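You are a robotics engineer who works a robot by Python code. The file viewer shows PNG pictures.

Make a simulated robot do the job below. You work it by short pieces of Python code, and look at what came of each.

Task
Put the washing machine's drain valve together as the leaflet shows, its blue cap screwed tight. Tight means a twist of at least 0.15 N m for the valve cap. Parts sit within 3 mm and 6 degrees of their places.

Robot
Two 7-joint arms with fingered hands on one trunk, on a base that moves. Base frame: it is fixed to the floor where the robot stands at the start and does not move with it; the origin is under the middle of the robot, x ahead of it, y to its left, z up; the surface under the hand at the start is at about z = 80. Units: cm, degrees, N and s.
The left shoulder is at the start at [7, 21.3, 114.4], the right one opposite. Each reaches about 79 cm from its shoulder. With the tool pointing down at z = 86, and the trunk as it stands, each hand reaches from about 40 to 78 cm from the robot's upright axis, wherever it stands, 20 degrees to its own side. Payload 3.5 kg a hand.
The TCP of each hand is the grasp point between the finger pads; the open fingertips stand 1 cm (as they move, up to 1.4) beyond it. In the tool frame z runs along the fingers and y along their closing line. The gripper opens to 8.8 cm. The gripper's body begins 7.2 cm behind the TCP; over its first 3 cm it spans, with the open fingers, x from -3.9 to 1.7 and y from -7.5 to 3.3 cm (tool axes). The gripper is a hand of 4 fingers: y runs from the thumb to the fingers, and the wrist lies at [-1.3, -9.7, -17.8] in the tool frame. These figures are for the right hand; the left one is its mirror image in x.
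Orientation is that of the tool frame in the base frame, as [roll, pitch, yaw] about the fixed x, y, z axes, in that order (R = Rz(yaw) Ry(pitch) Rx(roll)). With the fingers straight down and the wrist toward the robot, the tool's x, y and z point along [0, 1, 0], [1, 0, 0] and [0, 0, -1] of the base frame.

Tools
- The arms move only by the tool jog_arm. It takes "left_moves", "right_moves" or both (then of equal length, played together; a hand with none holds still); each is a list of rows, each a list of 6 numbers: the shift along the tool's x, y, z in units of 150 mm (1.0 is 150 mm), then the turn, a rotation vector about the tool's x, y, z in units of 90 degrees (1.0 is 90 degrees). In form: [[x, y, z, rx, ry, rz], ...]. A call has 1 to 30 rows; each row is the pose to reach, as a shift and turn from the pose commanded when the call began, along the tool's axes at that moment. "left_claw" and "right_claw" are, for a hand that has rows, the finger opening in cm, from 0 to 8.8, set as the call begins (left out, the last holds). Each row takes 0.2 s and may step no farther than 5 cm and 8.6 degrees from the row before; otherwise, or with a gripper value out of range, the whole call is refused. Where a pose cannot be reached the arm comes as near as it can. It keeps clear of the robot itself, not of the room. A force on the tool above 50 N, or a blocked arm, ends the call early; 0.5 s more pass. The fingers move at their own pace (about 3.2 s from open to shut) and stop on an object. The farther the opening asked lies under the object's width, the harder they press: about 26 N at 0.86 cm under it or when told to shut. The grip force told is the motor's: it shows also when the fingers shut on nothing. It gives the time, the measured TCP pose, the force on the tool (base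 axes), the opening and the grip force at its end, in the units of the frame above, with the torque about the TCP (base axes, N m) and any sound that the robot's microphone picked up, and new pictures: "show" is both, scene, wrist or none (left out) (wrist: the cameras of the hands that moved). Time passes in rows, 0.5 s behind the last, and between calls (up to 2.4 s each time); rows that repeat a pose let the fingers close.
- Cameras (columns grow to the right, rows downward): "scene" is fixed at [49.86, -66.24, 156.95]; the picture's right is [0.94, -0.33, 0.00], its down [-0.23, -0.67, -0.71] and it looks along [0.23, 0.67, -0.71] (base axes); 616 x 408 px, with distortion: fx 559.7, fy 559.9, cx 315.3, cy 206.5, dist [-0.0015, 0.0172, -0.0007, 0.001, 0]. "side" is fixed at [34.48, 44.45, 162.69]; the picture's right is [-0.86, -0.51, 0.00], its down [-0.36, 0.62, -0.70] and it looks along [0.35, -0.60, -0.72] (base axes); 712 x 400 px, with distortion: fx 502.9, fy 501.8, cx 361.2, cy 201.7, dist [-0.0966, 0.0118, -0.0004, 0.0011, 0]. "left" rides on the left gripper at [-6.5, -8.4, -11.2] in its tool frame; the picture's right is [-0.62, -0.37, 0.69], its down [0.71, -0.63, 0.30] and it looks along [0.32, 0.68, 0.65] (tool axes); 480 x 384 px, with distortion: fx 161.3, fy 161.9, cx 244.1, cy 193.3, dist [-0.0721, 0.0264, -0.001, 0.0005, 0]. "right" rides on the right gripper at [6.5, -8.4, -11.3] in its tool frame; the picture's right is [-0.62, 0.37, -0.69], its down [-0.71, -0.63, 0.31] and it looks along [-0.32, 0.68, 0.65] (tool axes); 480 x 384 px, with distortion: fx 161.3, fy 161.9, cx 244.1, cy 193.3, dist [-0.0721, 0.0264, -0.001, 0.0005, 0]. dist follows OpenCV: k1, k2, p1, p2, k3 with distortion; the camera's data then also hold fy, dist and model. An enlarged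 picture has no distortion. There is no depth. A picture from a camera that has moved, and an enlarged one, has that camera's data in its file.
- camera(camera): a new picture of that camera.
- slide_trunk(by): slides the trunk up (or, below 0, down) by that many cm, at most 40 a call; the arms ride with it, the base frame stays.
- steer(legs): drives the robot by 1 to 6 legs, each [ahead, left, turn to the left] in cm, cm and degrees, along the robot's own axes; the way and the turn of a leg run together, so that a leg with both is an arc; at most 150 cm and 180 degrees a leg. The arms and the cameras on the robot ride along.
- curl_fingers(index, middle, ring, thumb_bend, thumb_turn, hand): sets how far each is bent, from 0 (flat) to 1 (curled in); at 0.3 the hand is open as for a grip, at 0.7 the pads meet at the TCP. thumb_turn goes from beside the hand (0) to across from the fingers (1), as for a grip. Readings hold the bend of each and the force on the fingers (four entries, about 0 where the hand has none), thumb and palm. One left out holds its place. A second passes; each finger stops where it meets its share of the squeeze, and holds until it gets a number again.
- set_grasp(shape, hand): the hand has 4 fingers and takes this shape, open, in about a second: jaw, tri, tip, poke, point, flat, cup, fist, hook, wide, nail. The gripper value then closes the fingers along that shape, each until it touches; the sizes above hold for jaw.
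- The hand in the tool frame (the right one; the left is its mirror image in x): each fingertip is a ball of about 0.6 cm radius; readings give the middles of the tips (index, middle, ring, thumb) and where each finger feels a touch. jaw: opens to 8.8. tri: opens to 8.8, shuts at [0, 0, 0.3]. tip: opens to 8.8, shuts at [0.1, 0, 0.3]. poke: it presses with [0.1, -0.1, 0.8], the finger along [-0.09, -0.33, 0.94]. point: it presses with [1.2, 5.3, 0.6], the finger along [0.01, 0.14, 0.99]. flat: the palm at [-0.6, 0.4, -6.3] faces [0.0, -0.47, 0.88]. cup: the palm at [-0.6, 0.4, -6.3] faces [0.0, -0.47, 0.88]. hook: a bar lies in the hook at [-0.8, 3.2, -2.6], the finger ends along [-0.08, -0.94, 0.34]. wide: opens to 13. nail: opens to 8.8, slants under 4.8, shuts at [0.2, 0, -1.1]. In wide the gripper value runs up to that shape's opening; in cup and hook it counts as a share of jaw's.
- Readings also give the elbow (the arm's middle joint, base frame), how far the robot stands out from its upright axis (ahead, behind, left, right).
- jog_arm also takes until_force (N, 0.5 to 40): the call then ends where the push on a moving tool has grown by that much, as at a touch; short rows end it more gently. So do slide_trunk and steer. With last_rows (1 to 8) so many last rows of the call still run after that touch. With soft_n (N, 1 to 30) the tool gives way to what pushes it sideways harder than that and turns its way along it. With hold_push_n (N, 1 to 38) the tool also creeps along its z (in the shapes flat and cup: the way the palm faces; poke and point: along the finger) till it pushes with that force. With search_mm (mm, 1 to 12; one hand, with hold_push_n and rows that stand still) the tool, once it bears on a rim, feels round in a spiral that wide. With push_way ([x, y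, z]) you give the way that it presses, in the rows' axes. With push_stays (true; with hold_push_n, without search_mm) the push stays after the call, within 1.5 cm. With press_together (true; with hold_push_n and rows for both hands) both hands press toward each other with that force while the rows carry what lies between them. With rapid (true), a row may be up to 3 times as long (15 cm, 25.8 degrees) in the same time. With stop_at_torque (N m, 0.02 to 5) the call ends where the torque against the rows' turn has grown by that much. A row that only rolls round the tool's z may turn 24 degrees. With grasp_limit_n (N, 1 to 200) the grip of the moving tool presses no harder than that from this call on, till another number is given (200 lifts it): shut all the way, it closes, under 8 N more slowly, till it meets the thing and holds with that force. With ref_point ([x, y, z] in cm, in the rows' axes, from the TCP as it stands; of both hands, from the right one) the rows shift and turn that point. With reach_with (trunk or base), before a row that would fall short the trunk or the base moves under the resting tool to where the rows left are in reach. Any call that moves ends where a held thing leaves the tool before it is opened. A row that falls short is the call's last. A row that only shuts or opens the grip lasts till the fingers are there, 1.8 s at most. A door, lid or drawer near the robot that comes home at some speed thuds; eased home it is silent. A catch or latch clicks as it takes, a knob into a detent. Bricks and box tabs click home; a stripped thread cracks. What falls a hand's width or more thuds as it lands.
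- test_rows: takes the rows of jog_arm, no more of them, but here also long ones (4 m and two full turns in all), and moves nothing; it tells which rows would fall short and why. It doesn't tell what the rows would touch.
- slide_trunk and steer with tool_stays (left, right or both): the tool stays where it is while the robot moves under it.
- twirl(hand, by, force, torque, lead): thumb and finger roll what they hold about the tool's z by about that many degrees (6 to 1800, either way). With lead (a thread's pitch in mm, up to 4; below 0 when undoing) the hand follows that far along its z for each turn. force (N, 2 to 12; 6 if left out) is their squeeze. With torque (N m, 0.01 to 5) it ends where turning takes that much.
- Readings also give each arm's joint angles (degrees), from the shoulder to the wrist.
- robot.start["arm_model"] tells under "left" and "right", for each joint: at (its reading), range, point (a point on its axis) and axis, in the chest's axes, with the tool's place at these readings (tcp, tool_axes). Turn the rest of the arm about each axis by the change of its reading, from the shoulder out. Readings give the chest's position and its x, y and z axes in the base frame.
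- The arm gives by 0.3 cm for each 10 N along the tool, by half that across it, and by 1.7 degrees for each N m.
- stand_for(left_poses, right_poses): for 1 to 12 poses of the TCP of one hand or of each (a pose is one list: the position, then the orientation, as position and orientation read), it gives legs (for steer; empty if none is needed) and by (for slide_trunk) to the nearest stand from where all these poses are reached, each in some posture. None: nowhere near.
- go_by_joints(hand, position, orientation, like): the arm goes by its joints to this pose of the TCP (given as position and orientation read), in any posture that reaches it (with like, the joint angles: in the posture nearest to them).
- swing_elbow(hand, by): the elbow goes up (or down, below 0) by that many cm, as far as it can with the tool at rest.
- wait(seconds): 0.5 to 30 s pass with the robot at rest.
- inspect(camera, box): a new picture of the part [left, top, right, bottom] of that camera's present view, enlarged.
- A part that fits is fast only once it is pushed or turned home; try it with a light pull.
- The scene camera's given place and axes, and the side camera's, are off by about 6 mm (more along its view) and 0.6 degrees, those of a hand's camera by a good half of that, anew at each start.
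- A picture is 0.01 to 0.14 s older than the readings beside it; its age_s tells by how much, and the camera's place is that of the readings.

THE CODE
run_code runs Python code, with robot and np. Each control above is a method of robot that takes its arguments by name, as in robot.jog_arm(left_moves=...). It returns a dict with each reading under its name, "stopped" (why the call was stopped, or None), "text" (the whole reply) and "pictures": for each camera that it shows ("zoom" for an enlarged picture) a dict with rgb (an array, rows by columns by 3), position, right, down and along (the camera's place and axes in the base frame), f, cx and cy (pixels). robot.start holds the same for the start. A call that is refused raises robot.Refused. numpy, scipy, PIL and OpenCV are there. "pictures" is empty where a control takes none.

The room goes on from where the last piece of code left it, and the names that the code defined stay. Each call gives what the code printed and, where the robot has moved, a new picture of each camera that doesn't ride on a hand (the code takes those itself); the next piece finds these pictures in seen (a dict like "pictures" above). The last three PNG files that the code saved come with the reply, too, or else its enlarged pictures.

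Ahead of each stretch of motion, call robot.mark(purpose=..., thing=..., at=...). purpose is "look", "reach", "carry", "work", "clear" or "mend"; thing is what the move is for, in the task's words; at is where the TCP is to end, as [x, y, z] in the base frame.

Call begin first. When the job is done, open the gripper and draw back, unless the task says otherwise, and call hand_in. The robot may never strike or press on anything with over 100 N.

Request:
begin()

```text
The code runs in /workdir/runs/start0.
clock: 0.0
left_position: [46.91, 16.55, 106.26]
left_orientation: [-179.9, 0.0, 90.0]
left_wrist_force: [0.0, 0.6, 0.0]
left_wrist_torque: [0.02, 0.0, 0.0]
left_gripper_width: 8.76
left_grasp_force: 0.1
left_shape: jaw
left_bend: [0.3, 0.3, 0.3, 0.3, 0.97]
left_finger forces: [0.1, 0.0, 0.0, 0.0, 0.0, 0.1]
left_fingertips: [[-0.58, 4.91, 0.25], [0.96, 5.05, 0.33], [2.26, 5.02, -0.01], [0.0, -5.03, 0.11]]
left_joint angles: [160.4, 25.2, 34.6, 125.3, 42.0, -4.8, -2.8]
left_elbow: [18.16, 32.62, 139.53]
right_position: [50.38, -24.98, 115.66]
right_orientation: [-179.9, 0.0, 90.1]
right_wrist_force: [-0.6, -0.2, -1.0]
right_wrist_torque: [0.03, 0.03, 0.02]
right_gripper_width: 8.78
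right_grasp_force: 0.1
right_shape: jaw
right_bend: [0.3, 0.3, 0.3, 0.3, 0.97]
right_finger forces: [0.1, 0.0, 0.0, 0.0, 0.0, 0.1]
right_fingertips: [[0.46, 4.89, 0.15], [-0.91, 4.99, 0.28], [-2.29, 5.03, 0.04], [-0.01, -4.95, 0.09]]
right_joint angles: [165.4, 35.3, 33.9, 106.3, 52.0, -21.1, -27.2]
right_elbow: [15.77, -37.06, 137.92]
trunk travel left (down, up): [-70.7, 13.3]
robot x, y, heading: [-0.06, 0.24, 0.0]
stands out: [56.8, 26.5, 39.5, 44.8]
chest position: [0.24, -0.16, 114.42]
chest axes: [[1.0, 0.0, -0.0025], [0.0, 1.0, 0.0003], [0.0025, -0.0003, 1.0]]
at 0 s; pictures: scene, side
```

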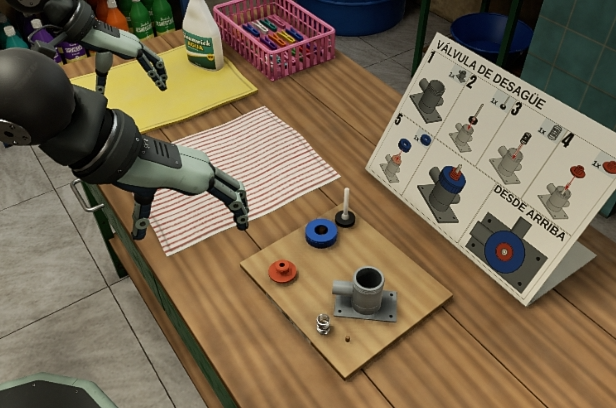

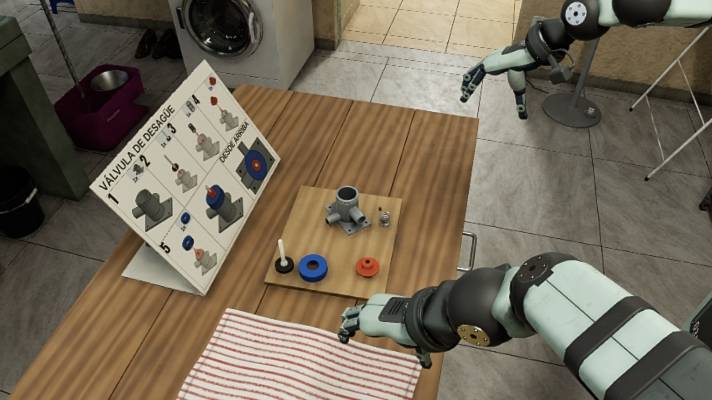

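```python
from PIL import Image
import os
def save(p,name):
    Image.fromarray(np.asarray(p['rgb']).astype('uint8')).save(name)
r=robot.inspect(camera='scene',box=[360,20,616,310]); print(r['text']); save(r['pictures']['zoom'],'a.png')
r=robot.inspect(camera='side',box=[80,50,290,300]); print(r['text']); save(r['pictures']['zoom'],'b.png')
r=robot.inspect(camera='scene',box=[240,170,460,380]); print(r['text']); save(r['pictures']['zoom'],'c.png')
print(robot.start.keys())
```

```text
1.42 times; it has an f, cx and cy of its own
1.53 times; it has an f, cx and cy of its own
1.95 times; it has an f, cx and cy of its own
dict_keys(['stopped', 'text', 'clock', 'left_position', 'left_orientation', 'left_wrist_force', 'left_wrist_torque', 'left_gripper_width', 'left_grasp_force', 'left_shape', 'left_bend', 'left_finger forces', 'left_fingertips', 'left_joint angles', 'left_elbow', 'right_position', 'right_orientation', 'right_wrist_force', 'right_wrist_torque', 'right_gripper_width', 'right_grasp_force', 'right_shape', 'right_bend', 'right_finger forces', 'right_fingertips', 'right_joint angles', 'right_elbow', 'trunk travel left (down, up)', 'robot x, y, heading', 'stands out', 'chest position', 'chest axes', 'pictures', 'arm_model'])
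at 0 s; pictures: a.png, b.png, c.png
```

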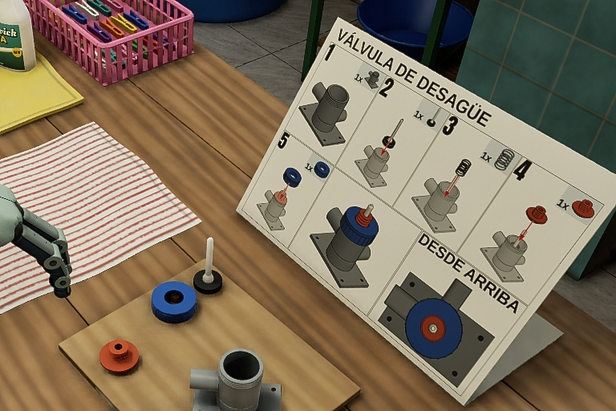

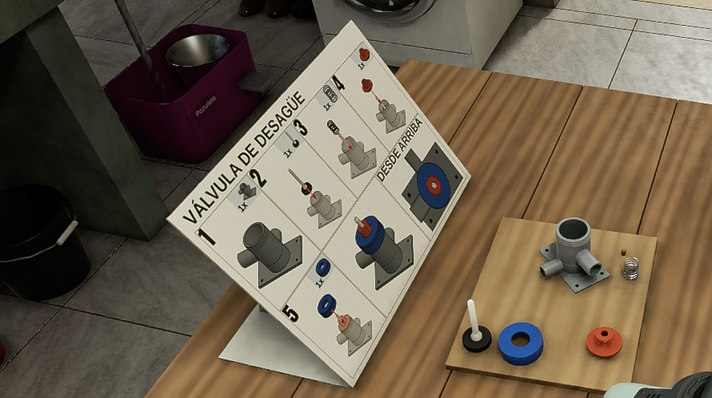

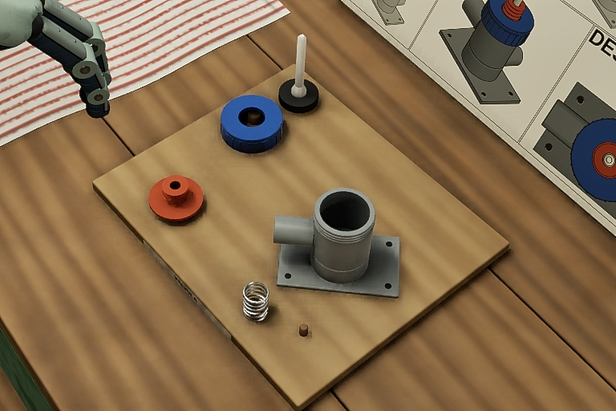

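```python
def zoom(cam,box,name=None):
    r=robot.inspect(camera=cam,box=box); p=r['pictures']['zoom']
    if name: save(p,name)
    return p
zoom('scene',[400,60,535,160],'a.png')
zoom('scene',[485,110,616,230],'b.png')
zoom('scene',[370,115,490,235],'c.png')
```

```text
at 0 s; pictures: a.png, b.png, c.png
```

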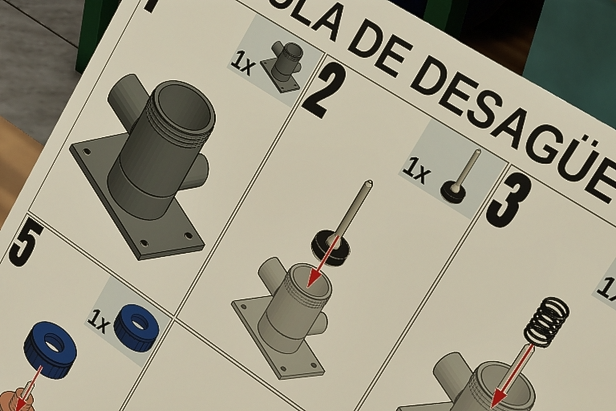

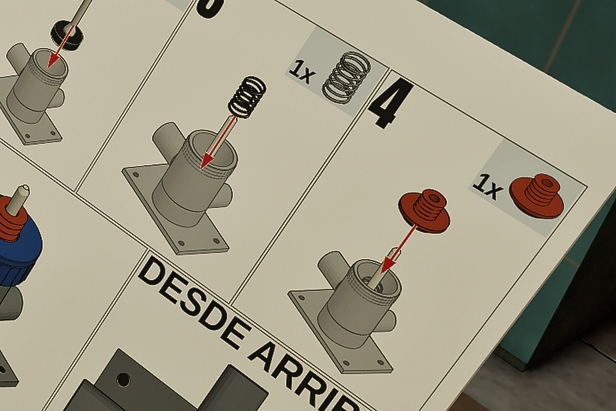

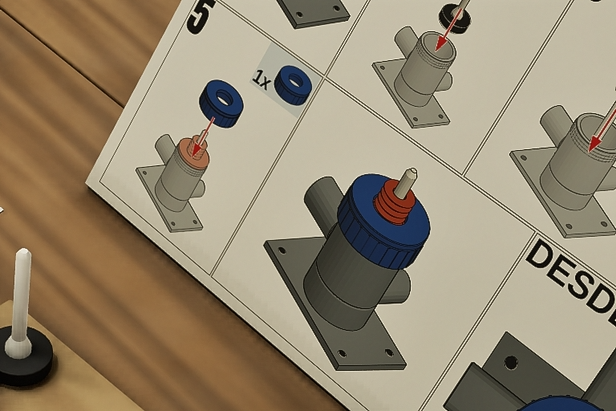

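```python
Z={}
Z['s1']=zoom('scene',[285,182,387,252],'a.png')
Z['s2']=zoom('scene',[300,260,420,345],'b.png')
Z['s3']=zoom('scene',[240,238,340,304],'c.png')
for k in Z: print({a:b for a,b in Z[k].items() if a!='rgb'})
```

```text
{'position': array([ 49.86, -66.24, 156.95]), 'right': array([ 0.9437, -0.3307,  0.    ]), 'down': array([-0.2336, -0.6667, -0.7078]), 'along': array([ 0.2341,  0.668 , -0.7064]), 'f': 3282.9, 'cx': 186.5, 'cy': 143.6, 'age_s': 0.034}
{'position': array([ 49.86, -66.24, 156.95]), 'right': array([ 0.9437, -0.3307,  0.    ]), 'down': array([-0.2336, -0.6667, -0.7078]), 'along': array([ 0.2341,  0.668 , -0.7064]), 'f': 2701.7, 'cx': 92.2, 'cy': -258.1, 'age_s': 0.034}
{'position': array([ 49.86, -66.24, 156.95]), 'right': array([ 0.9437, -0.3307,  0.    ]), 'down': array([-0.2336, -0.6667, -0.7078]), 'along': array([ 0.2341,  0.668 , -0.7064]), 'f': 3445.8, 'cx': 464.1, 'cy': -192.2, 'age_s': 0.034}
at 0 s; pictures: a.png, b.png, c.png
```

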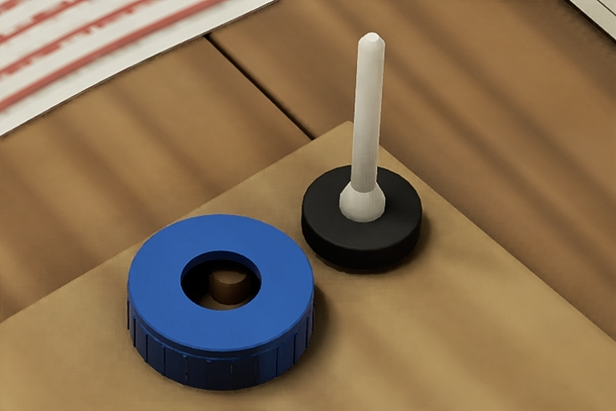

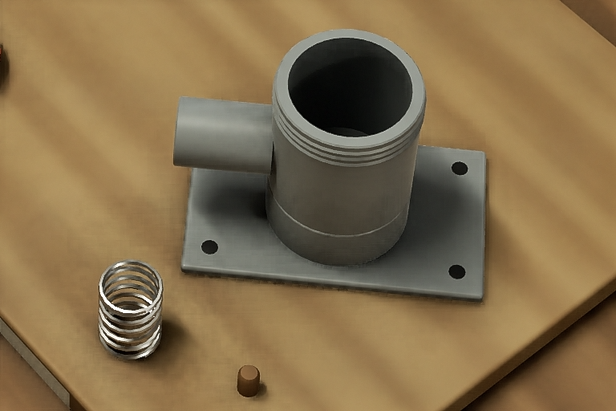

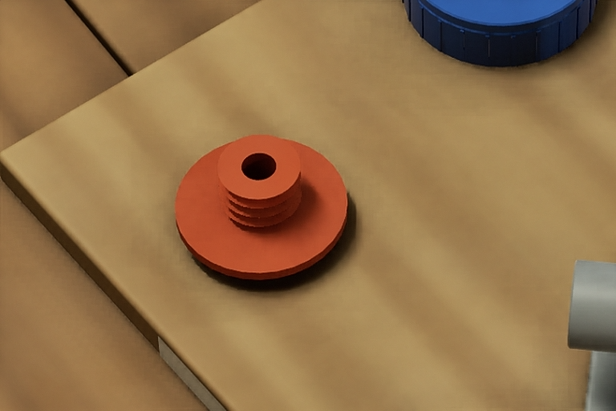

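```python
Z['d1']=zoom('side',[245,225,360,290],'a.png')
Z['d2']=zoom('side',[300,178,415,243],'b.png')
Z['d3']=zoom('side',[305,235,420,300],'c.png')
for k in ['d1','d2','d3']: print({a:b for a,b in Z[k].items() if a!='rgb'})
```

```text
{'position': array([ 34.48,  44.45, 162.69]), 'right': array([-0.8627, -0.5057,  0.    ]), 'down': array([-0.3625,  0.6184, -0.6972]), 'along': array([ 0.3526, -0.6015, -0.7169]), 'f': 3032.1, 'cx': 713.1, 'cy': -141.0, 'age_s': 0.03}
{'position': array([ 34.48,  44.45, 162.69]), 'right': array([-0.8627, -0.5057,  0.    ]), 'down': array([-0.3625,  0.6184, -0.6972]), 'along': array([ 0.3526, -0.6015, -0.7169]), 'f': 3064.8, 'cx': 378.9, 'cy': 144.9, 'age_s': 0.03}
{'position': array([ 34.48,  44.45, 162.69]), 'right': array([-0.8627, -0.5057,  0.    ]), 'down': array([-0.3625,  0.6184, -0.6972]), 'along': array([ 0.3526, -0.6015, -0.7169]), 'f': 3044.3, 'cx': 348.4, 'cy': -202.2, 'age_s': 0.03}
at 0 s; pictures: a.png, b.png, c.png
```

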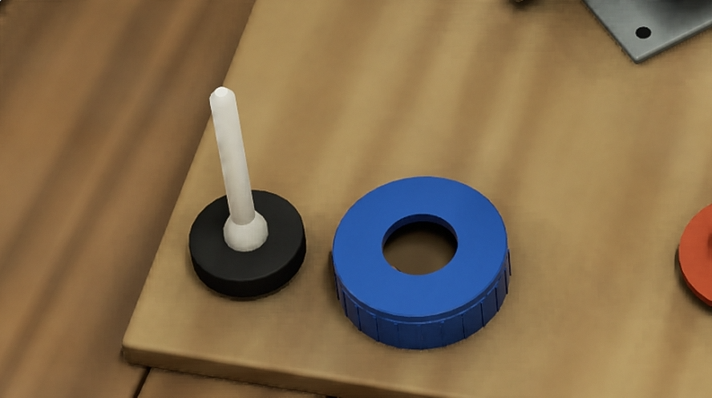

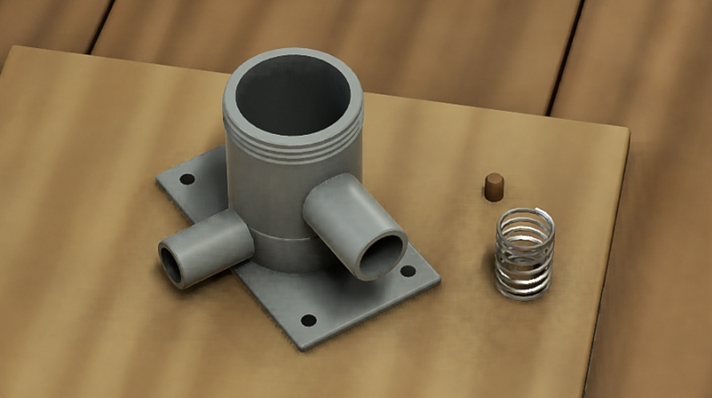

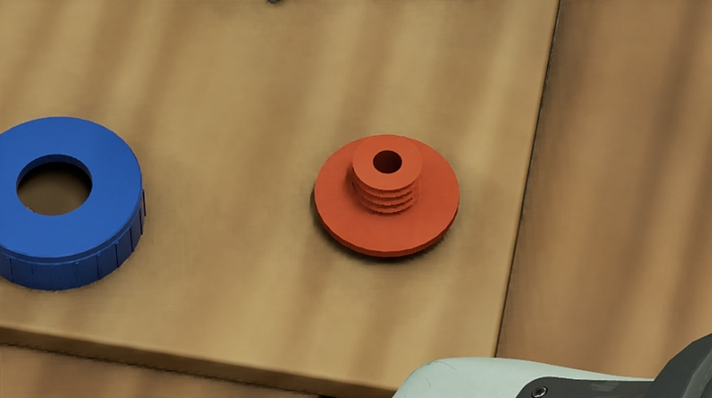

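```python
def ray(p,u,v):
    d=np.array(p['along'])+np.array(p['right'])*(u-p['cx'])/p['f']+np.array(p['down'])*(v-p['cy'])/p['f']
    return np.array(p['position'],float), d/np.linalg.norm(d)
def tri(*rs):
    A=np.zeros((3,3));b=np.zeros(3)
    for o,d in rs:
        M=np.eye(3)-np.outer(d,d);A+=M;b+=M@o
    x=np.linalg.solve(A,b)
    return x,[round(float(np.linalg.norm(np.cross(x-o,d))),3) for o,d in rs]
def proj(p,X):
    d=np.array(X)-np.array(p['position'])
    z=d@np.array(p['along'])
    return np.array([p['cx']+p['f']*(d@np.array(p['right']))/z,p['cy']+p['f']*(d@np.array(p['down']))/z]).T
np.set_printoptions(precision=3,suppress=True,linewidth=150)
F={'stemtop':(('s1',372,37),('d1',222,91)),
'capTop':(('s1',220.5,280.5),('d1',420.5,245)),
'disc':(('s1',362,206),('d1',247,234)),
'bodytop':(('s2',349.5,86.5),('d2',293,94.5)),
'red':(('s3',259,166),('d3',387,162)),
'springtop':(('s2',131,287),('d2',525.5,230)),
'peg':(('s2',248,373),('d2',494.5,179)),
'h1':(('s2',209,247),('d2',408,271)),
'h3':(('s2',460,168),('d2',187.5,179)),
'c1':(('s2',181,268),('d2',441,278)),
'boardc':(('s1',349,121),('d1',122,346)),
}
for k,(a,b) in F.items():
    print(k,*tri(ray(Z[a[0]],*a[1:]),ray(Z[b[0]],*b[1:])))
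print(robot.start['arm_model'])
print({k:v for k,v in robot.start['pictures']['scene'].items() if k!='rgb'})
```

```text
stemtop [78.696 -0.328 89.716] [0.173, 0.173]
capTop [73.178 -2.403 83.086] [0.175, 0.175]
disc [78.691 -0.287 82.404] [0.165, 0.165]
bodytop [ 75.086 -18.698  88.18 ] [0.159, 0.159]
red [64.103 -8.246 83.724] [0.18, 0.18]
springtop [ 66.945 -20.76   83.819] [0.18, 0.18]
peg [ 69.819 -23.89   82.02 ] [0.147, 0.147]
h1 [ 70.481 -18.752  81.592] [0.15, 0.15]
h3 [ 79.697 -18.596  81.593] [0.158, 0.158]
c1 [ 69.348 -19.143  81.476] [0.143, 0.143]
boardc [80.236  4.675 81.045] [0.17, 0.17]
{'left': {'at': [160.38, 25.19, 34.64, 125.35, 42.04, -4.82, -2.85], 'range': [[-66.0, 170.0], [-23.0, 147.0], [-147.0, 147.0], [2.0, 144.0], [-84.0, 84.0], [-115.0, 115.0], [-172.0, 172.0]], 'point': [[6.72, 14.58, 0.03], [6.72, 21.33, 0.03], [9.39, 25.1, 7.58], [18.1, 32.4, 25.06], [31.85, 17.79, 15.23], [36.69, 17.82, 9.86], [40.02, 17.82, 5.48]], 'axis': [[0.0, -1.0, 0.0003], [-0.9428, 0.0001, 0.3335], [-0.3018, -0.4258, -0.853], [0.4191, 0.7444, -0.5199], [0.7415, 0.0497, 0.6691], [0.0395, -0.9988, 0.0304], [-0.6051, 0.0003, 0.7962]], 'slides': [False, False, False, False, False, False, False], 'tcp': [46.45, 16.55, -7.88], 'tool_axes': [[0.0, 1.0, -0.0004], [1.0, 0.0, 0.0041], [0.0041, -0.0004, -1.0]]}, 'right': {'at': [165.43, 35.31, 33.92, 106.28, 51.98, -21.07, -27.21], 'range': [[-66.0, 170.0], [-23.0, 147.0], [-147.0, 147.0], [2.0, 144.0], [-84.0, 84.0], [-115.0, 115.0], [-172.0, 172.0]], 'point': [[6.72, -14.5, 0.04], [6.72, -21.25, 0.04], [8.52, -26.37, 7.04], [15.27, -36.99, 23.67], [34.09, -24.95, 23.28], [40.02, -26.14, 19.31], [43.35, -26.14, 14.93]], 'axis': [[0.0, -1.0, 0.0003], [0.9685, -0.0001, -0.2492], [0.2033, -0.5778, 0.7904], [-0.4209, 0.6773, 0.6034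], [-0.443, 0.427, -0.7883], [-0.3644, -0.8891, -0.2768], [0.6051, -0.0002, -0.7962]], 'slides': [False, False, False, False, False, False, False], 'tcp': [49.78, -24.88, 1.57], 'tool_axes': [[0.0004, 1.0, 0.0001], [1.0, -0.0004, 0.0041], [0.0041, 0.0001, -1.0]]}}
{'position': array([ 49.86, -66.24, 156.95]), 'right': array([ 0.944, -0.331,  0.   ]), 'down': array([-0.234, -0.667, -0.708]), 'along': array([ 0.234,  0.668, -0.706]), 'f': 559.7, 'cx': 315.3, 'cy': 206.5, 'fy': 559.9, 'dist': array([-0.002,  0.017, -0.001,  0.001,  0.   ]), 'model': 'radial', 'age_s': 0.034}
at 0 s; pictures: none, as the robot has not moved
```

```python
Z['hr_d']=zoom('side',[440,20,620,125],'a.png')
Z['hr_s']=zoom('scene',[100,130,275,250],'b.png')
r=robot.camera(camera='right'); pr=r['pictures']['right']
r=robot.camera(camera='left'); pl=r['pictures']['left']
Image.fromarray(np.hstack([pl['rgb'],pr['rgb']])).resize((1920,768),Image.LANCZOS).save('c.png')
print({k:v for k,v in pr.items() if k!='rgb'})
```

```text
{'position': array([ 41.85, -18.42, 126.85]), 'right': array([ 0.37 , -0.621,  0.691]), 'down': array([-0.631, -0.714, -0.303]), 'along': array([ 0.682, -0.324, -0.656]), 'f': 161.3, 'cx': 244.1, 'cy': 193.3, 'fy': 161.9, 'dist': array([-0.072,  0.026, -0.001,  0.001,  0.   ]), 'model': 'radial', 'age_s': 0.038}
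at 0 s; pictures: a.png, b.png, c.png
```

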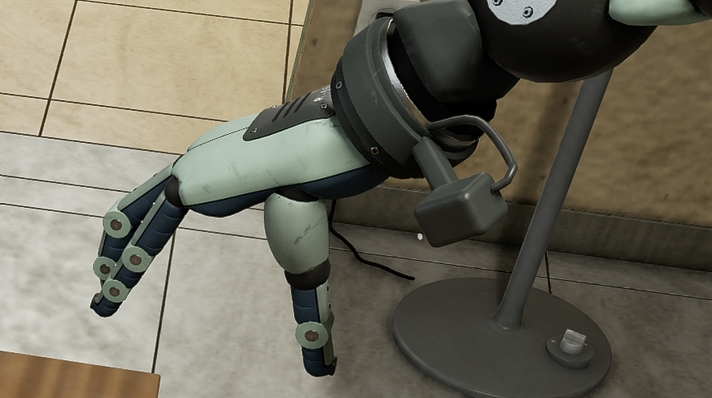

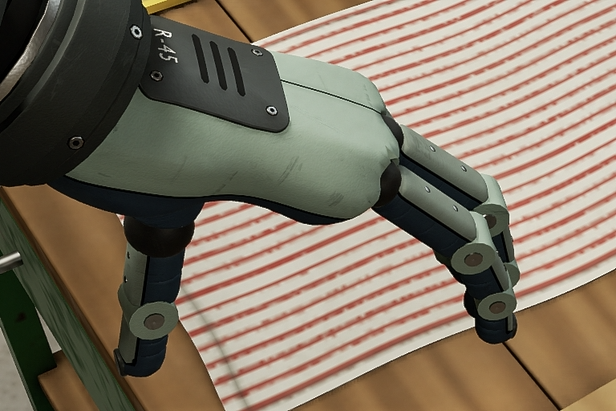

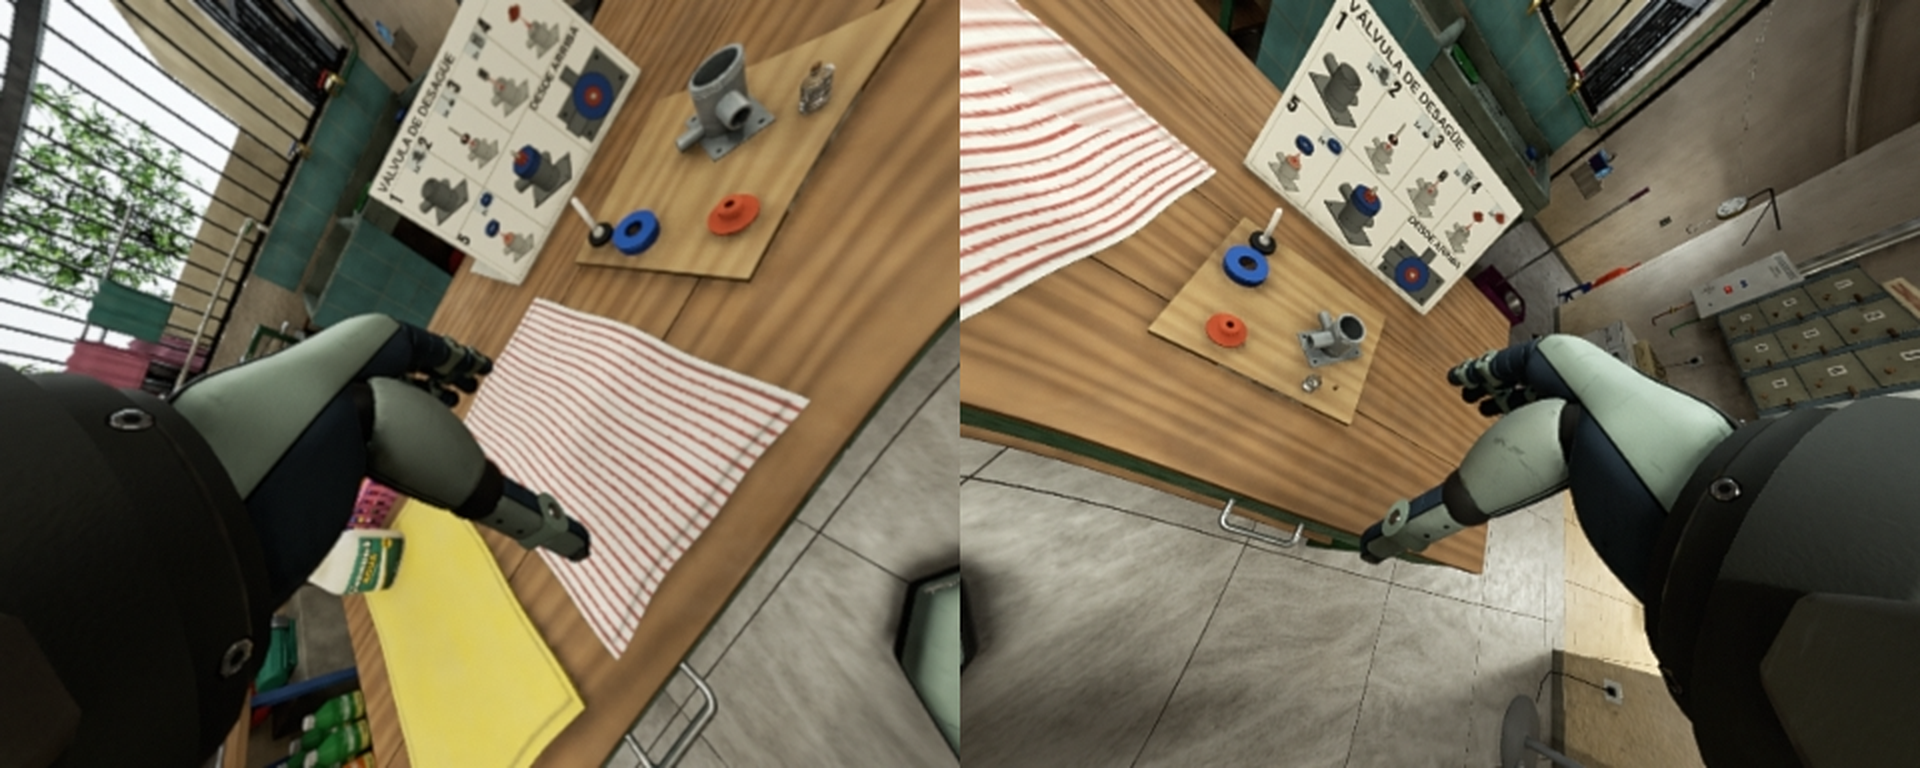

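```python
import cv2
from scipy.spatial.transform import Rotation as Rot, Slerp
S0=robot.start['pictures']['scene']; D0=robot.start['pictures']['side']
def rayd(p,u,v):
    if 'dist' in p:
        K=np.array([[p['f'],0,p['cx']],[0,p['fy'],p['cy']],[0,0,1]])
        x,y=cv2.undistortPoints(np.array([[[u,v]]],float),K,np.array(p['dist'],float))[0,0]
        d=np.array(p['along'])+np.array(p['right'])*x+np.array(p['down'])*y
        return np.array(p['position'],float), d/np.linalg.norm(d)
    return ray(p,u,v)
def onz(p,u,v,z):
    o,d=rayd(p,u,v); return o+d*(z-o[2])/d[2]
print('table edge',onz(D0,478,119,80),onz(D0,457,268,80),onz(D0,438,398,80),onz(S0,235,406,80),onz(S0,100,187,80))
print('leaflet',tri(rayd(S0,366,169),rayd(D0,203,295)),tri(rayd(S0,526,306),rayd(D0,281,160)),tri(rayd(S0,438,33),rayd(D0,90,188)))
print('board',[onz(D0,u,v,81.05) for u,v in [(265,281),(302,186),(403,199)]],onz(S0,240,263,81.05))
print('plate',[onz(Z['d2'],u,v,81.5) for u,v in [(155,178),(302,347),(441,278)]],[onz(Z['s2'],u,v,81.5) for u,v in [(181,268),(483,296),(486,151)]])
for z in [84.5,85,85.5,86]: print('bigpipe end',onz(Z['d2'],382,255,z),onz(Z['s2'],177,131,z))
for z in [82,82.5,83]: print('smallpipe end',onz(Z['d2'],170,266,z))
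print(robot.stand_for(right_poses=[[78.7,-0.3,88.7,180,0,90],[75,-18.7,100,180,0,90],[64,-8,83,180,0,90]]))
print(robot.stand_for(right_poses=[[78.7,-0.3,88.7,180,0,110],[75,-18.7,100,180,0,110],[64,-8,83,180,0,110],[75,-18.7,89,180,0,30],[75,-18.7,89,180,0,180]]))
```

```text
table edge [ 63.505 -68.666  80.   ] [ 48.716 -18.491  80.   ] [40.667  8.381 80.   ] [ 51.077 -27.899  80.   ] [36.188 26.136 80.   ]
leaflet (array([88.786, 13.068, 80.383]), [0.016, 0.016]) (array([ 99.944, -27.191,  80.328]), [0.267, 0.267]) (array([103.026,  17.052, 106.193]), [0.175, 0.175])
board [array([79.954,  4.439, 81.05 ]), array([ 89.18 , -21.472,  81.05 ]), array([ 66.856, -29.603,  81.05 ])] [58.004 -3.285 81.05 ]
plate [array([ 80.622, -18.074,  81.5  ]), array([ 71.766, -13.875,  81.5  ]), array([ 69.184, -19.105,  81.5  ])] [array([ 69.489, -19.114,  81.5  ]), array([ 78.451, -23.407,  81.5  ]), array([ 81.046, -18.123,  81.5  ])]
bigpipe end [ 70.174 -16.652  84.5  ] [ 70.481 -15.905  84.5  ]
bigpipe end [ 69.946 -16.261  85.   ] [ 70.339 -16.252  85.   ]
bigpipe end [ 69.718 -15.87   85.5  ] [ 70.197 -16.599  85.5  ]
bigpipe end [ 69.49 -15.48  86.  ] [ 70.055 -16.947  86.   ]
smallpipe end [ 77.519 -14.361  82.   ]
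smallpipe end [ 77.252 -13.997  82.5  ]
smallpipe end [ 76.986 -13.633  83.   ]
{'stopped': None, 'text': 'legs: [[15.0, 0.0, 0.0], [0.0, 0.0, 15.0]]\nby: 0.0', 'legs': [[15.0, 0.0, 0.0], [0.0, 0.0, 15.0]], 'by': 0.0, 'pictures': {}}
{'stopped': None, 'text': 'legs: [[15.0, 0.0, 0.0], [0.0, 0.0, 30.0]]\nby: 0.0', 'legs': [[15.0, 0.0, 0.0], [0.0, 0.0, 30.0]], 'by': 0.0, 'pictures': {}}
at 0 s; pictures: scene, side
```

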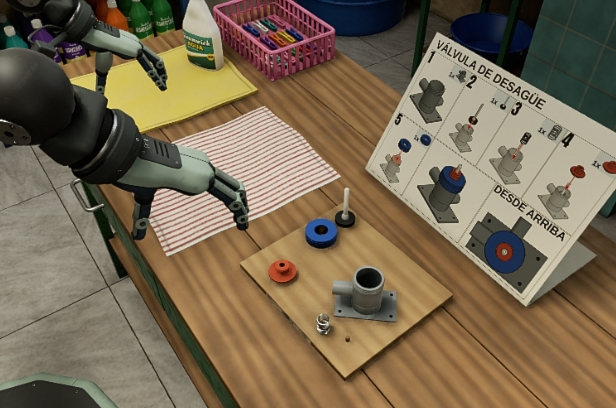

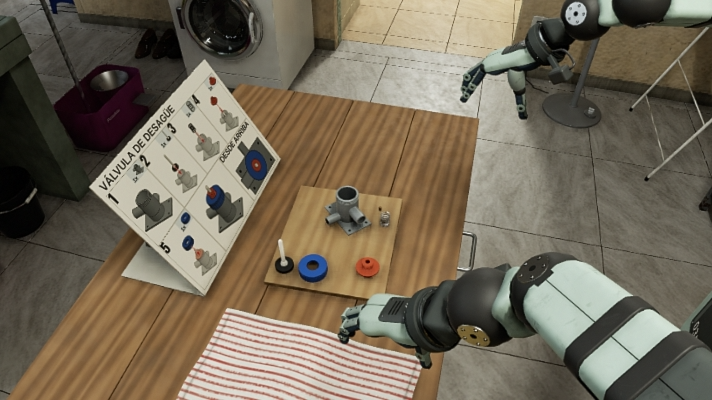

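```python
from scipy.optimize import least_squares
AM=robot.start['arm_model']
def fk(hand,q):
    m=AM[hand]; R=np.eye(3); t=np.zeros(3); pts=[]
    for i in range(7):
        a=np.array(m['axis'][i]); a=a/np.linalg.norm(a); p=np.array(m['point'][i])
        pts.append(R@p+t)
        Ri=Rot.from_rotvec(a*np.radians(q[i]-m['at'][i])).as_matrix()
        t=R@(p-Ri@p)+t; R=R@Ri
    return R@np.array(m['tcp'])+t, R@np.array(m['tool_axes']).T, np.array(pts)
def Rz(d): return Rot.from_euler('z',d,degrees=True).as_matrix()
def RPY(o): return Rot.from_euler('xyz',o,degrees=True).as_matrix()
def down(yaw): return RPY([180,0,yaw])
def ik(hand,P,R,st,q0,w=0.002):
    C=np.array([st[0],st[1],st[3]]); Rc=Rz(st[2])
    Pl=Rc.T@(np.array(P)-C); Rl=Rc.T@R
    rg=np.array(AM[hand]['range']); q0=np.clip(q0,rg[:,0]+2.01,rg[:,1]-2.01)
    def f(q):
        p,r,_=fk(hand,q)
        return np.r_[p-Pl,Rot.from_matrix(r@Rl.T).as_rotvec()*30,w*(q-q0)]
    s=least_squares(f,q0,bounds=(rg[:,0]+2,rg[:,1]-2),max_nfev=60)
    return s.x,np.linalg.norm(s.fun[:6]),(Rc@fk(hand,s.x)[2].T).T+C
def sideR(az,el):
    d=np.array([-np.cos(np.radians(az))*np.cos(np.radians(el)),-np.sin(np.radians(az))*np.cos(np.radians(el)),-np.sin(np.radians(el))])
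    y=np.cross([0,0,1],d); y/=np.linalg.norm(y); return np.column_stack([np.cross(y,d),y,d])
for st in [(14,-8,0,114.4),(15,-14,0,114.4),(17,-20,10,114.4),(14,-8,-10,114.4),(12,-2,-10,114.4)]:
    q,e,pts=ik('right',[78.7,-.3,88.7],down(110),st,np.array(AM['right']['at']))
    print(st,'plunger',q.round(),round(e,2),pts[3])
    q,e,pts=ik('right',[75,-18.7,88],down(100),st,q); print(' body',q.round(),round(e,2),pts[3])
    for sg in (1,-1):
        qq=q.copy();y=100
        while abs(y-100)<200:
            q2,e,_=ik('right',[75,-18.7,88],down(y+10*sg),st,qq)
            if e>0.1:break
            y+=10*sg;qq=q2
        print('   yaw lim',y,qq.round())
    q,e,pts=ik('left',[71,-16.8,85.2],sideR(154,25),st,np.array(AM['left']['at'])); print(' left',q.round(),round(e,2),pts[3],pts[5])
```

```text
(14, -8, 0, 114.4) plunger [104. -17.  36.  47.  28. -14. -23.] 0.0 [ 48.2   -19.052 118.911]
 body [118.  10.  31.  87.  23.   5. -20.] 0.0 [ 47.843 -32.799 125.882]
   yaw lim 190 [ 94.   9.  29.  32. -19. -71. -87.]
   yaw lim 30 [102. -18.  33.  45.  73. -19.  30.]
 left [66. -3. 78. 76. 15. 93. 16.] 0.0 [ 47.178   8.902 101.816] [ 51.79  -18.207  91.569]
(15, -14, 0, 114.4) plunger [  75.  -21.  134.   23.   37.   49. -116.] 0.04 [ 48.16  -22.753 109.558]
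 body [ 57.   9. 145.  74.  75.  65. -82.] 0.0 [ 47.643 -38.427 100.406]
   yaw lim 200 [  88.   -5.   38.   14.   15.  -83. -118.]
   yaw lim 80 [ 59.   3. 145.  68.  82.  80. -59.]
 left [68.  9. 75. 90.  9. 95. 14.] 0.0 [ 48.79    8.988 102.465] [ 51.79  -18.207  91.569]
(17, -20, 10, 114.4) plunger [101. -21.  41.  41.  40. -12. -20.] 0.01 [ 51.529 -22.972 117.7  ]
 body [118.   8.  38.  95.  38.  13.  -5.] 0.0 [ 54.368 -37.563 126.359]
   yaw lim 230 [  90.    1.   30.   22.  -13.  -91. -111.]
   yaw lim 30 [102. -21.  36.  45.  82. -22.  39.]
 left [71.  7. 69. 94. 12. 90. 19.] 0.0 [ 47.076   7.978 104.075] [ 51.79  -18.207  91.569]
(14, -8, -10, 114.4) plunger [  71.  -21.  134.   31.   39.   48. -120.] 2.14 [ 44.748 -22.307 107.769]
 body [  59.    3.  145.   64.   62.   60. -103.] 0.0 [ 43.111 -34.74  101.329]
   yaw lim 170 [  89.   -8.   49.   17.   30.  -65. -112.]
   yaw lim 20 [ 69. -18. 137.  31.  21. 100. -66.]
 left [ 65.  10.  79.  87.   6. 100.  11.] 0.0 [ 50.845   9.59  101.385] [ 51.79  -18.208  91.569]
(12, -2, -10, 114.4) plunger [ 95. -21.  48.  30.  34. -17. -46.] 1.43 [ 43.547 -16.359 114.929]
 body [105.   9.  48.  67.  31.  -2. -42.] 0.0 [ 42.992 -31.614 120.356]
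   yaw lim 160 [ 92.   2.  37.  25.   2. -61. -84.]
   yaw lim 50 [ 98. -12.  52.  41.  66.   2.  -3.]
 left [64. -3. 83. 68. 15. 93. 16.] 0.0 [ 47.489   9.086 101.442] [ 51.79  -18.207  91.569]
at 0 s; pictures: none, as the robot has not moved
```

```python
for z in [15,25,35]: print(z,[onz(S0,u,v,z)[:2] for u,v in [(0,384),(45,373),(92,384),(118,407)]])
print('leg',onz(S0,122,278,0)); print('handle',tri(rayd(D0,474,234),rayd(pr,(1296-960)/2,541/2)))
for st in [(14,-8,16,114.4),(15,-12,16,114.4),(16,-16,16,114.4),(15,-10,10,114.4),(15,-12,16,120)]:
    q0=np.array([130,15,34,95,40,-5,-20.])
    q,e,pts=ik('right',[78.7,-.3,88.7],down(110),st,q0,0.01)
    print(st,'plunger',q.round(),round(e,2),pts[3])
    q,e,pts=ik('right',[75,-18.7,88],down(100),st,q0,0.01); print(' body',q.round(),round(e,2),pts[3])
    for sg in (1,-1):
        qq=q.copy();y=100
        while abs(y-100)<200:
            q2,e,_=ik('right',[75,-18.7,88],down(y+10*sg),st,qq)
            if e>0.1:break
            y+=10*sg;qq=q2
        print('   yaw lim',y,qq.round())
    q,e,pts=ik('left',[71,-16.8,85.2],sideR(154,25),st,np.array([68,9,75,90,9,95,14.])); print(' left',q.round(),round(e,2),pts[3],pts[5])
zoom('right',[0,150,300,384],'a.png'); zoom('left',[240,120,480,384],'b.png')
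```

```text
15 [array([-6.802, 31.803]), array([ 4.737, 31.184]), array([16.781, 23.488]), array([22.848, 14.446])]
25 [array([-2.81 , 24.896]), array([ 7.916, 24.321]), array([19.111, 17.167]), array([24.751,  8.762])]
35 [array([ 1.181, 17.989]), array([11.095, 17.457]), array([21.442, 10.846]), array([26.654,  3.078])]
leg [25.819 71.046  0.   ]
handle (array([ 50.893, -36.542,  71.354]), [0.257, 0.257])
(14, -8, 16, 114.4) plunger [113.   8.  36.  76.  30.   1. -19.] 0.01 [ 53.859 -21.035 123.921]
 body [126.  34.  24. 104.  28.  15. -23.] 0.01 [ 51.69  -35.335 127.037]
   yaw lim 250 [  87.   13.   19.   13.   -7. -108. -145.]
   yaw lim -60 [  86.   -2.  -18.   13.   22. -112.  141.]
 left [ 62. -21.  71.  60. -12.  80. -11.] 0.67 [ 40.247   8.049 101.007] [ 51.59  -17.479  91.802]
(15, -12, 16, 114.4) plunger [112.   2.  37.  71.  33.  -1. -16.] 0.01 [ 54.266 -21.898 123.248]
 body [124.  28.  28. 104.  31.  16. -16.] 0.01 [ 53.43  -36.215 127.304]
   yaw lim 260 [  87.    7.   15.   12.   -3. -110. -153.]
   yaw lim -60 [  87.   -5.  -15.   12.   18. -113.  148.]
 left [ 67. -15.  71.  70.   9.  83.  11.] 0.0 [ 42.67    7.476 102.745] [ 51.79  -18.208  91.57 ]
(16, -16, 16, 114.4) plunger [110.  -5.  38.  65.  35.  -3. -14.] 0.02 [ 54.32  -22.667 122.262]
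 body [122.  22.  31. 103.  35.  16.  -9.] 0.01 [ 54.895 -36.874 127.382]
   yaw lim 260 [  87.    3.   18.   13.   -7. -109. -146.]
   yaw lim 10 [102. -15.  23.  47.  82. -39.  52.]
 left [69. -7. 70. 80.  9. 85. 13.] 0.0 [ 44.007   7.682 103.261] [ 51.79  -18.209  91.57 ]
(15, -10, 10, 114.4) plunger [110.  -4.  38.  66.  31.  -4. -19.] 0.02 [ 52.557 -21.194 122.392]
 body [121.  23.  31.  99.  29.  13. -19.] 0.01 [ 51.642 -35.544 126.779]
   yaw lim 230 [  89.   10.   28.   20.  -13.  -98. -120.]
   yaw lim 10 [101. -14.  24.  42.  82. -34.  45.]
 left [ 66. -11.  73.  72.   9.  87.  11.] 0.0 [ 44.669   8.289 102.272] [ 51.79  -18.209  91.57 ]
(15, -12, 16, 120) plunger [104.   0.  35.  67.  30.   3. -17.] 0.02 [ 54.968 -21.05  124.921]
 body [115.  26.  27. 100.  26.  21. -17.] 0.01 [ 55.159 -35.061 129.197]
   yaw lim 240 [  82.   12.   25.   15.  -11.  -98. -131.]
   yaw lim -50 [  81.   -5.  -14.   11.    2. -105.  157.]
 left [ 62. -19.  62.  58.   4.  77.  14.] 0.0 [ 41.358   5.088 106.375] [ 51.789 -18.208  91.57 ]
at 0 s; pictures: a.png, b.png
```

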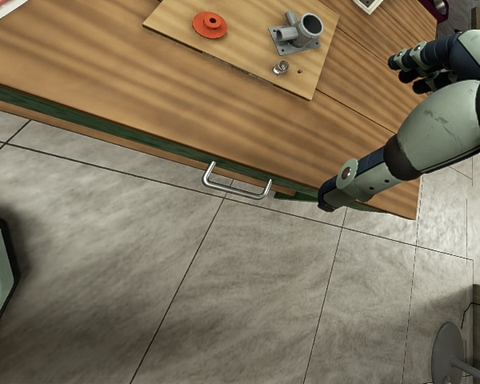

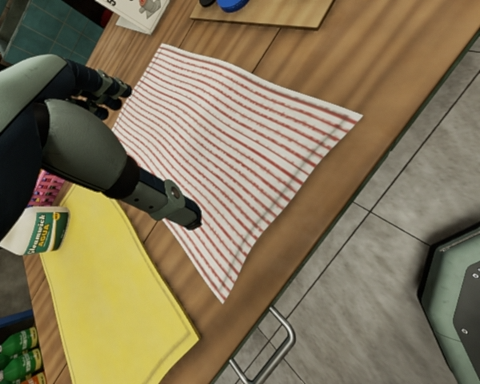

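```python
LAST=dict(robot.start)
def upd(r):
    for k,v in r.items():
        if k!='pictures': LAST[k]=v
    return r
def pose(h): return np.array(LAST[h+'_position'],float),RPY(LAST[h+'_orientation'])
def tips(h):
    P,R=pose(h); return P+np.array(LAST[h+'_fingertips'])@R.T
def projd(p,X):
    d=np.atleast_2d(X)-np.array(p['position'])
    c=np.c_[d@p['right'],d@p['down'],d@p['along']]
    K=np.array([[p['f'],0,p['cx']],[0,p.get('fy',p['f']),p['cy']],[0,0,1]])
    return cv2.projectPoints(c,np.zeros(3),np.zeros(3),K,np.array(p.get('dist',np.zeros(5)),float))[0][:,0]
def zat(cam,X,k=6,name=None):
    p={'scene':S0,'side':D0}[cam]; H,W=p['rgb'].shape[:2]
    u,v=projd(p,X)[0]; w=W/k;h=H/k
    l=int(np.clip(u-w/2,0,W-w)); t=int(np.clip(v-h/2,0,H-h))
    z=zoom(cam,[l,t,int(l+w),int(t+h)],name); z['cam']=cam; return z
def drawtips(p,T,r=0.6):
    im=np.ascontiguousarray(p['rgb']).copy()
    for X in T:
        u,v=proj(p,X); rr=r*p['f']/((X-p['position'])@p['along'])
        cv2.circle(im,(int(u*16),int(v*16)),int(rr*16),(255,255,0),1,cv2.LINE_AA,4)
    return im
def grid(ims,name,cols=2):
    H=max(i.shape[0] for i in ims);W=max(i.shape[1] for i in ims)
    rows=(len(ims)+cols-1)//cols; G=np.zeros((H*rows,W*cols,3),'uint8')
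    for n,i in enumerate(ims): G[n//cols*H:n//cols*H+i.shape[0],n%cols*W:n%cols*W+i.shape[1]]=i
    Image.fromarray(G).save(name)
for k in Z: Z[k]['cam']='scene' if Z[k]['position'][1]<0 else 'side'
T0={h:tips(h) for h in ('left','right')}
ims=[]
for h in ('right','left'):
    for c in ('scene','side'):
        Z['t0'+h+c]=zat(c,pose(h)[0],3.5 if (h,c)==('right','scene') else 5.5); ims.append(drawtips(Z['t0'+h+c],T0[h]))
grid(ims,'a.png')
```

```text
at 0 s; pictures: a.png
```

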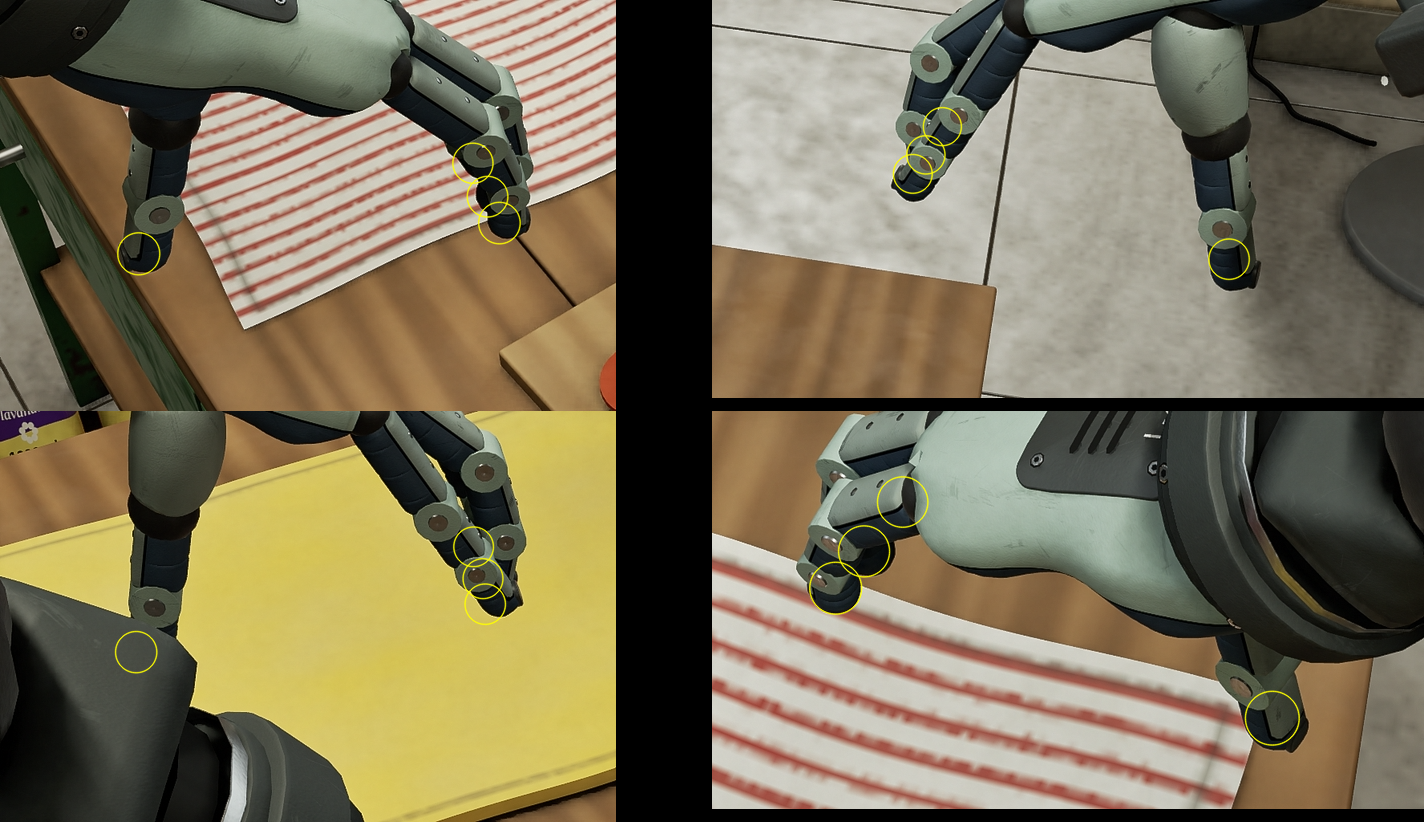

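```python
def show(r,h='right'):
    upd(r)
    print('stopped:',r.get('stopped'),'| t',r.get('clock'))
    for k,v in r.items():
        if k.startswith(h+'_') and not k.endswith(('shape','elbow')): print('  ',k,v)
        elif not k.startswith(('left_','right_','chest','trunk','stands','robot')) and k not in('text','pictures','stopped','clock'): print('  *',k,v)
robot.mark(purpose='reach',thing='plunger of the drain valve',at=[78.7,-0.3,88.7])
r=robot.steer(legs=[[13.4,-16.8,16]]); upd(r); print(r['text'])
r=robot.set_grasp(shape='tri',hand='right'); show(r)
```

```text
clock: 2.3
left_position: [56.13, 13.84, 106.24]
left_orientation: [180.0, 0.0, 105.3]
left_wrist_force: [-0.3, -0.2, 0.4]
left_wrist_torque: [0.03, -0.04, -0.01]
left_gripper_width: 8.76
left_grasp_force: 0.1
left_shape: jaw
left_bend: [0.3, 0.3, 0.3, 0.3, 0.97]
left_finger forces: [0.1, 0.0, 0.0, 0.0, 0.0, 0.0]
left_fingertips: [[-0.58, 4.91, 0.25], [0.96, 5.05, 0.33], [2.26, 5.02, -0.01], [0.0, -5.03, 0.11]]
left_joint angles: [160.4, 25.1, 34.7, 125.3, 42.1, -4.9, -2.8]
left_elbow: [24.29, 21.49, 139.3]
right_position: [70.41, -25.18, 115.61]
right_orientation: [-179.9, -0.2, 105.3]
right_wrist_force: [0.2, 0.2, -0.8]
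right_wrist_torque: [0.01, -0.02, -0.01]
right_gripper_width: 8.75
right_grasp_force: 0.0
right_shape: jaw
right_bend: [0.3, 0.3, 0.3, 0.3, 0.97]
right_finger forces: [0.0, 0.1, 0.0, 0.0, 0.1, 0.1]
right_fingertips: [[0.46, 4.89, 0.15], [-0.91, 4.99, 0.28], [-2.29, 5.03, 0.04], [-0.01, -4.95, 0.09]]
right_joint angles: [165.5, 35.3, 33.9, 106.2, 52.0, -21.2, -27.2]
right_elbow: [40.4, -45.89, 138.27]
trunk travel left (down, up): [-70.7, 13.3]
robot x, y, heading: [15.43, -14.72, 15.7]
stands out: [56.7, 26.5, 39.5, 44.7]
chest position: [15.6, -14.52, 114.47]
chest axes: [[0.9641, 0.2654, -0.0024], [-0.2654, 0.9641, 0.0002], [0.0024, 0.0005, 1.0]]
stopped: None | t 3.2
   right_position [70.43, -25.17, 115.59]
   right_orientation [-179.9, -0.2, 105.3]
   right_wrist_force [0.0, -0.2, 0.5]
   right_wrist_torque [0.01, -0.03, 0.02]
   right_gripper_width 8.63
   right_grasp_force 0.1
   right_bend [0.31, 0.3, 0.93, 0.3, 0.97]
   right_finger forces [0.0, 0.0, 0.1, 0.0, 0.0, 0.0]
   right_fingertips [[0.67, 4.82, 0.14], [-0.73, 4.92, 0.27], [-2.16, -0.64, -4.49], [-0.01, -4.95, 0.09]]
   right_joint angles [165.4, 35.3, 33.9, 106.2, 52.0, -21.2, -27.2]
at 3 s; pictures: scene, side
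```

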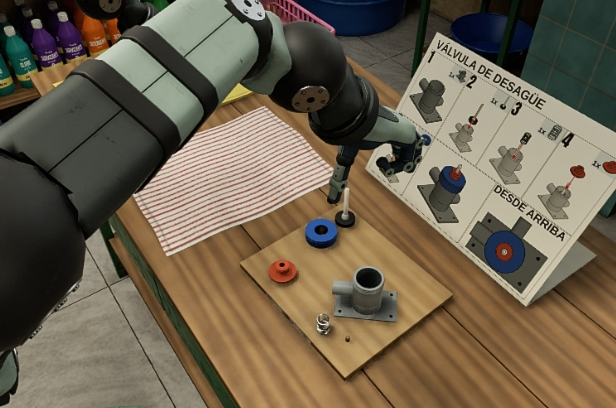

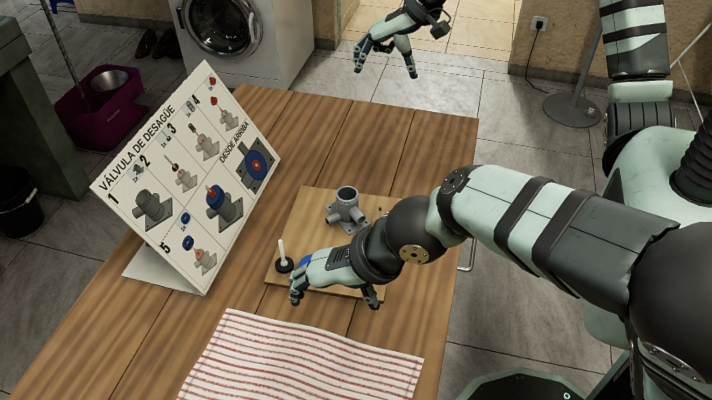

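```python
T1=tips('right')
Z['t1scene']=zat('scene',pose('right')[0],4.5); Z['t1side']=zat('side',pose('right')[0],6)
def hz(h,X,k=4,name=None):
    p=robot.camera(camera=h)['pictures'][h]; H,W=p['rgb'].shape[:2]
    u,v=projd(p,X)[0]; w=W/k;hh=H/k
    l=int(np.clip(u-w/2,0,W-w)); t=int(np.clip(v-hh/2,0,H-hh))
    z=zoom(h,[l,t,int(l+w),int(t+hh)],name); z['cam']=h; z['pose']=pose(h); z['tips']=tips(h); return z
Z['r1']=hz('right',[72,-10,84],3.5); Z['l1']=hz('left',[72,-10,84],3.2)
CMD={h:pose(h) for h in ('left','right')}
def torows(h,poses,base=None):
    P0,R0=base or CMD[h]
    return [list(map(float,np.r_[R0.T@(P-P0)/15,Rot.from_matrix(R0.T@R).as_rotvec(degrees=True)/90])) for P,R in poses]
def curve(h,wps,R1=None,n=None,vmax=3.5,wmax=7.5,rad=4.0,rspan=(0,1)):
    """flowing path through waypoints with rounded corners and eased ends"""
    P0,R0=CMD[h]; R1=R0 if R1 is None else R1
    W=[P0]+[np.array(w,float) for w in wps]; pts=[W[0]]
    for i in range(1,len(W)-1):
        a=W[i-1]-W[i];b=W[i+1]-W[i];la=np.linalg.norm(a);lb=np.linalg.norm(b)
        A=W[i]+a/la*min(rad,la*0.5);B=W[i]+b/lb*min(rad,lb*0.5)
        for t in np.linspace(0,1,15): pts.append((1-t)**2*A+2*t*(1-t)*W[i]+t*t*B)
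    pts.append(W[-1]); pts=np.array(pts)
    s=np.r_[0,np.cumsum(np.linalg.norm(np.diff(pts,axis=0),axis=1)+1e-9)]
    rv=Rot.from_matrix(R0.T@R1).as_rotvec(); ang=np.degrees(np.linalg.norm(rv))/(rspan[1]-rspan[0])
    n=n or max(2,int(np.ceil(1.5*max(s[-1]/vmax,ang/wmax))))
    out=[]
    for i in range(1,n+1):
        t=i/n; e=t*t*(3-2*t); er=np.clip((e-rspan[0])/(rspan[1]-rspan[0]),0,1)
        out.append((np.array([np.interp(e*s[-1],s,pts[:,j]) for j in range(3)]),R0@Rot.from_rotvec(rv*er).as_matrix()))
    return out
def go(h,poses,claw=None,test=True,quiet=False,**kw):
    rows=torows(h,poses)
    if test:
        t=robot.test_rows(**{h+'_moves':rows}); print('test:',t['text'][:300])
        if test=='only': return t
    a={h+'_moves':rows}
    if claw is not None: a[h+'_claw']=claw
    r=robot.jog_arm(**a,**kw)
    upd(r) if quiet else show(r,h)
    CMD[h]=pose(h) if (r['stopped'] or 'hold_push_n' in kw or 'soft_n' in kw) else poses[-1]
    return r
ps=curve('right',[[78.7,-0.3,100],[78.7,-0.3,92.5]],down(105),rad=8)
t=go('right',ps,test='only'); print(t)
```

```text
test: every row is in reach
right fingertips at the last pose, as now bent (base frame): [[83.2, 1.6, 92.4], [83.7, 0.2, 92.3], [78.6, -2.5, 97.0], [73.8, -1.7, 92.5]]
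{'stopped': None, 'text': 'every row is in reach\nright fingertips at the last pose, as now bent (base frame): [[83.2, 1.6, 92.4], [83.7, 0.2, 92.3], [78.6, -2.5, 97.0], [73.8, -1.7, 92.5]]', 'every row is in reach': '', 'right fingertips at the last pose, as now bent (base frame)': [[83.2, 1.6, 92.4], [83.7, 0.2, 92.3], [78.6, -2.5, 97.0], [73.8, -1.7, 92.5]], 'pictures': {}}
at 3 s; pictures: scene, side, 031_zoom.png, 033_zoom.png, 035_zoom.png
```

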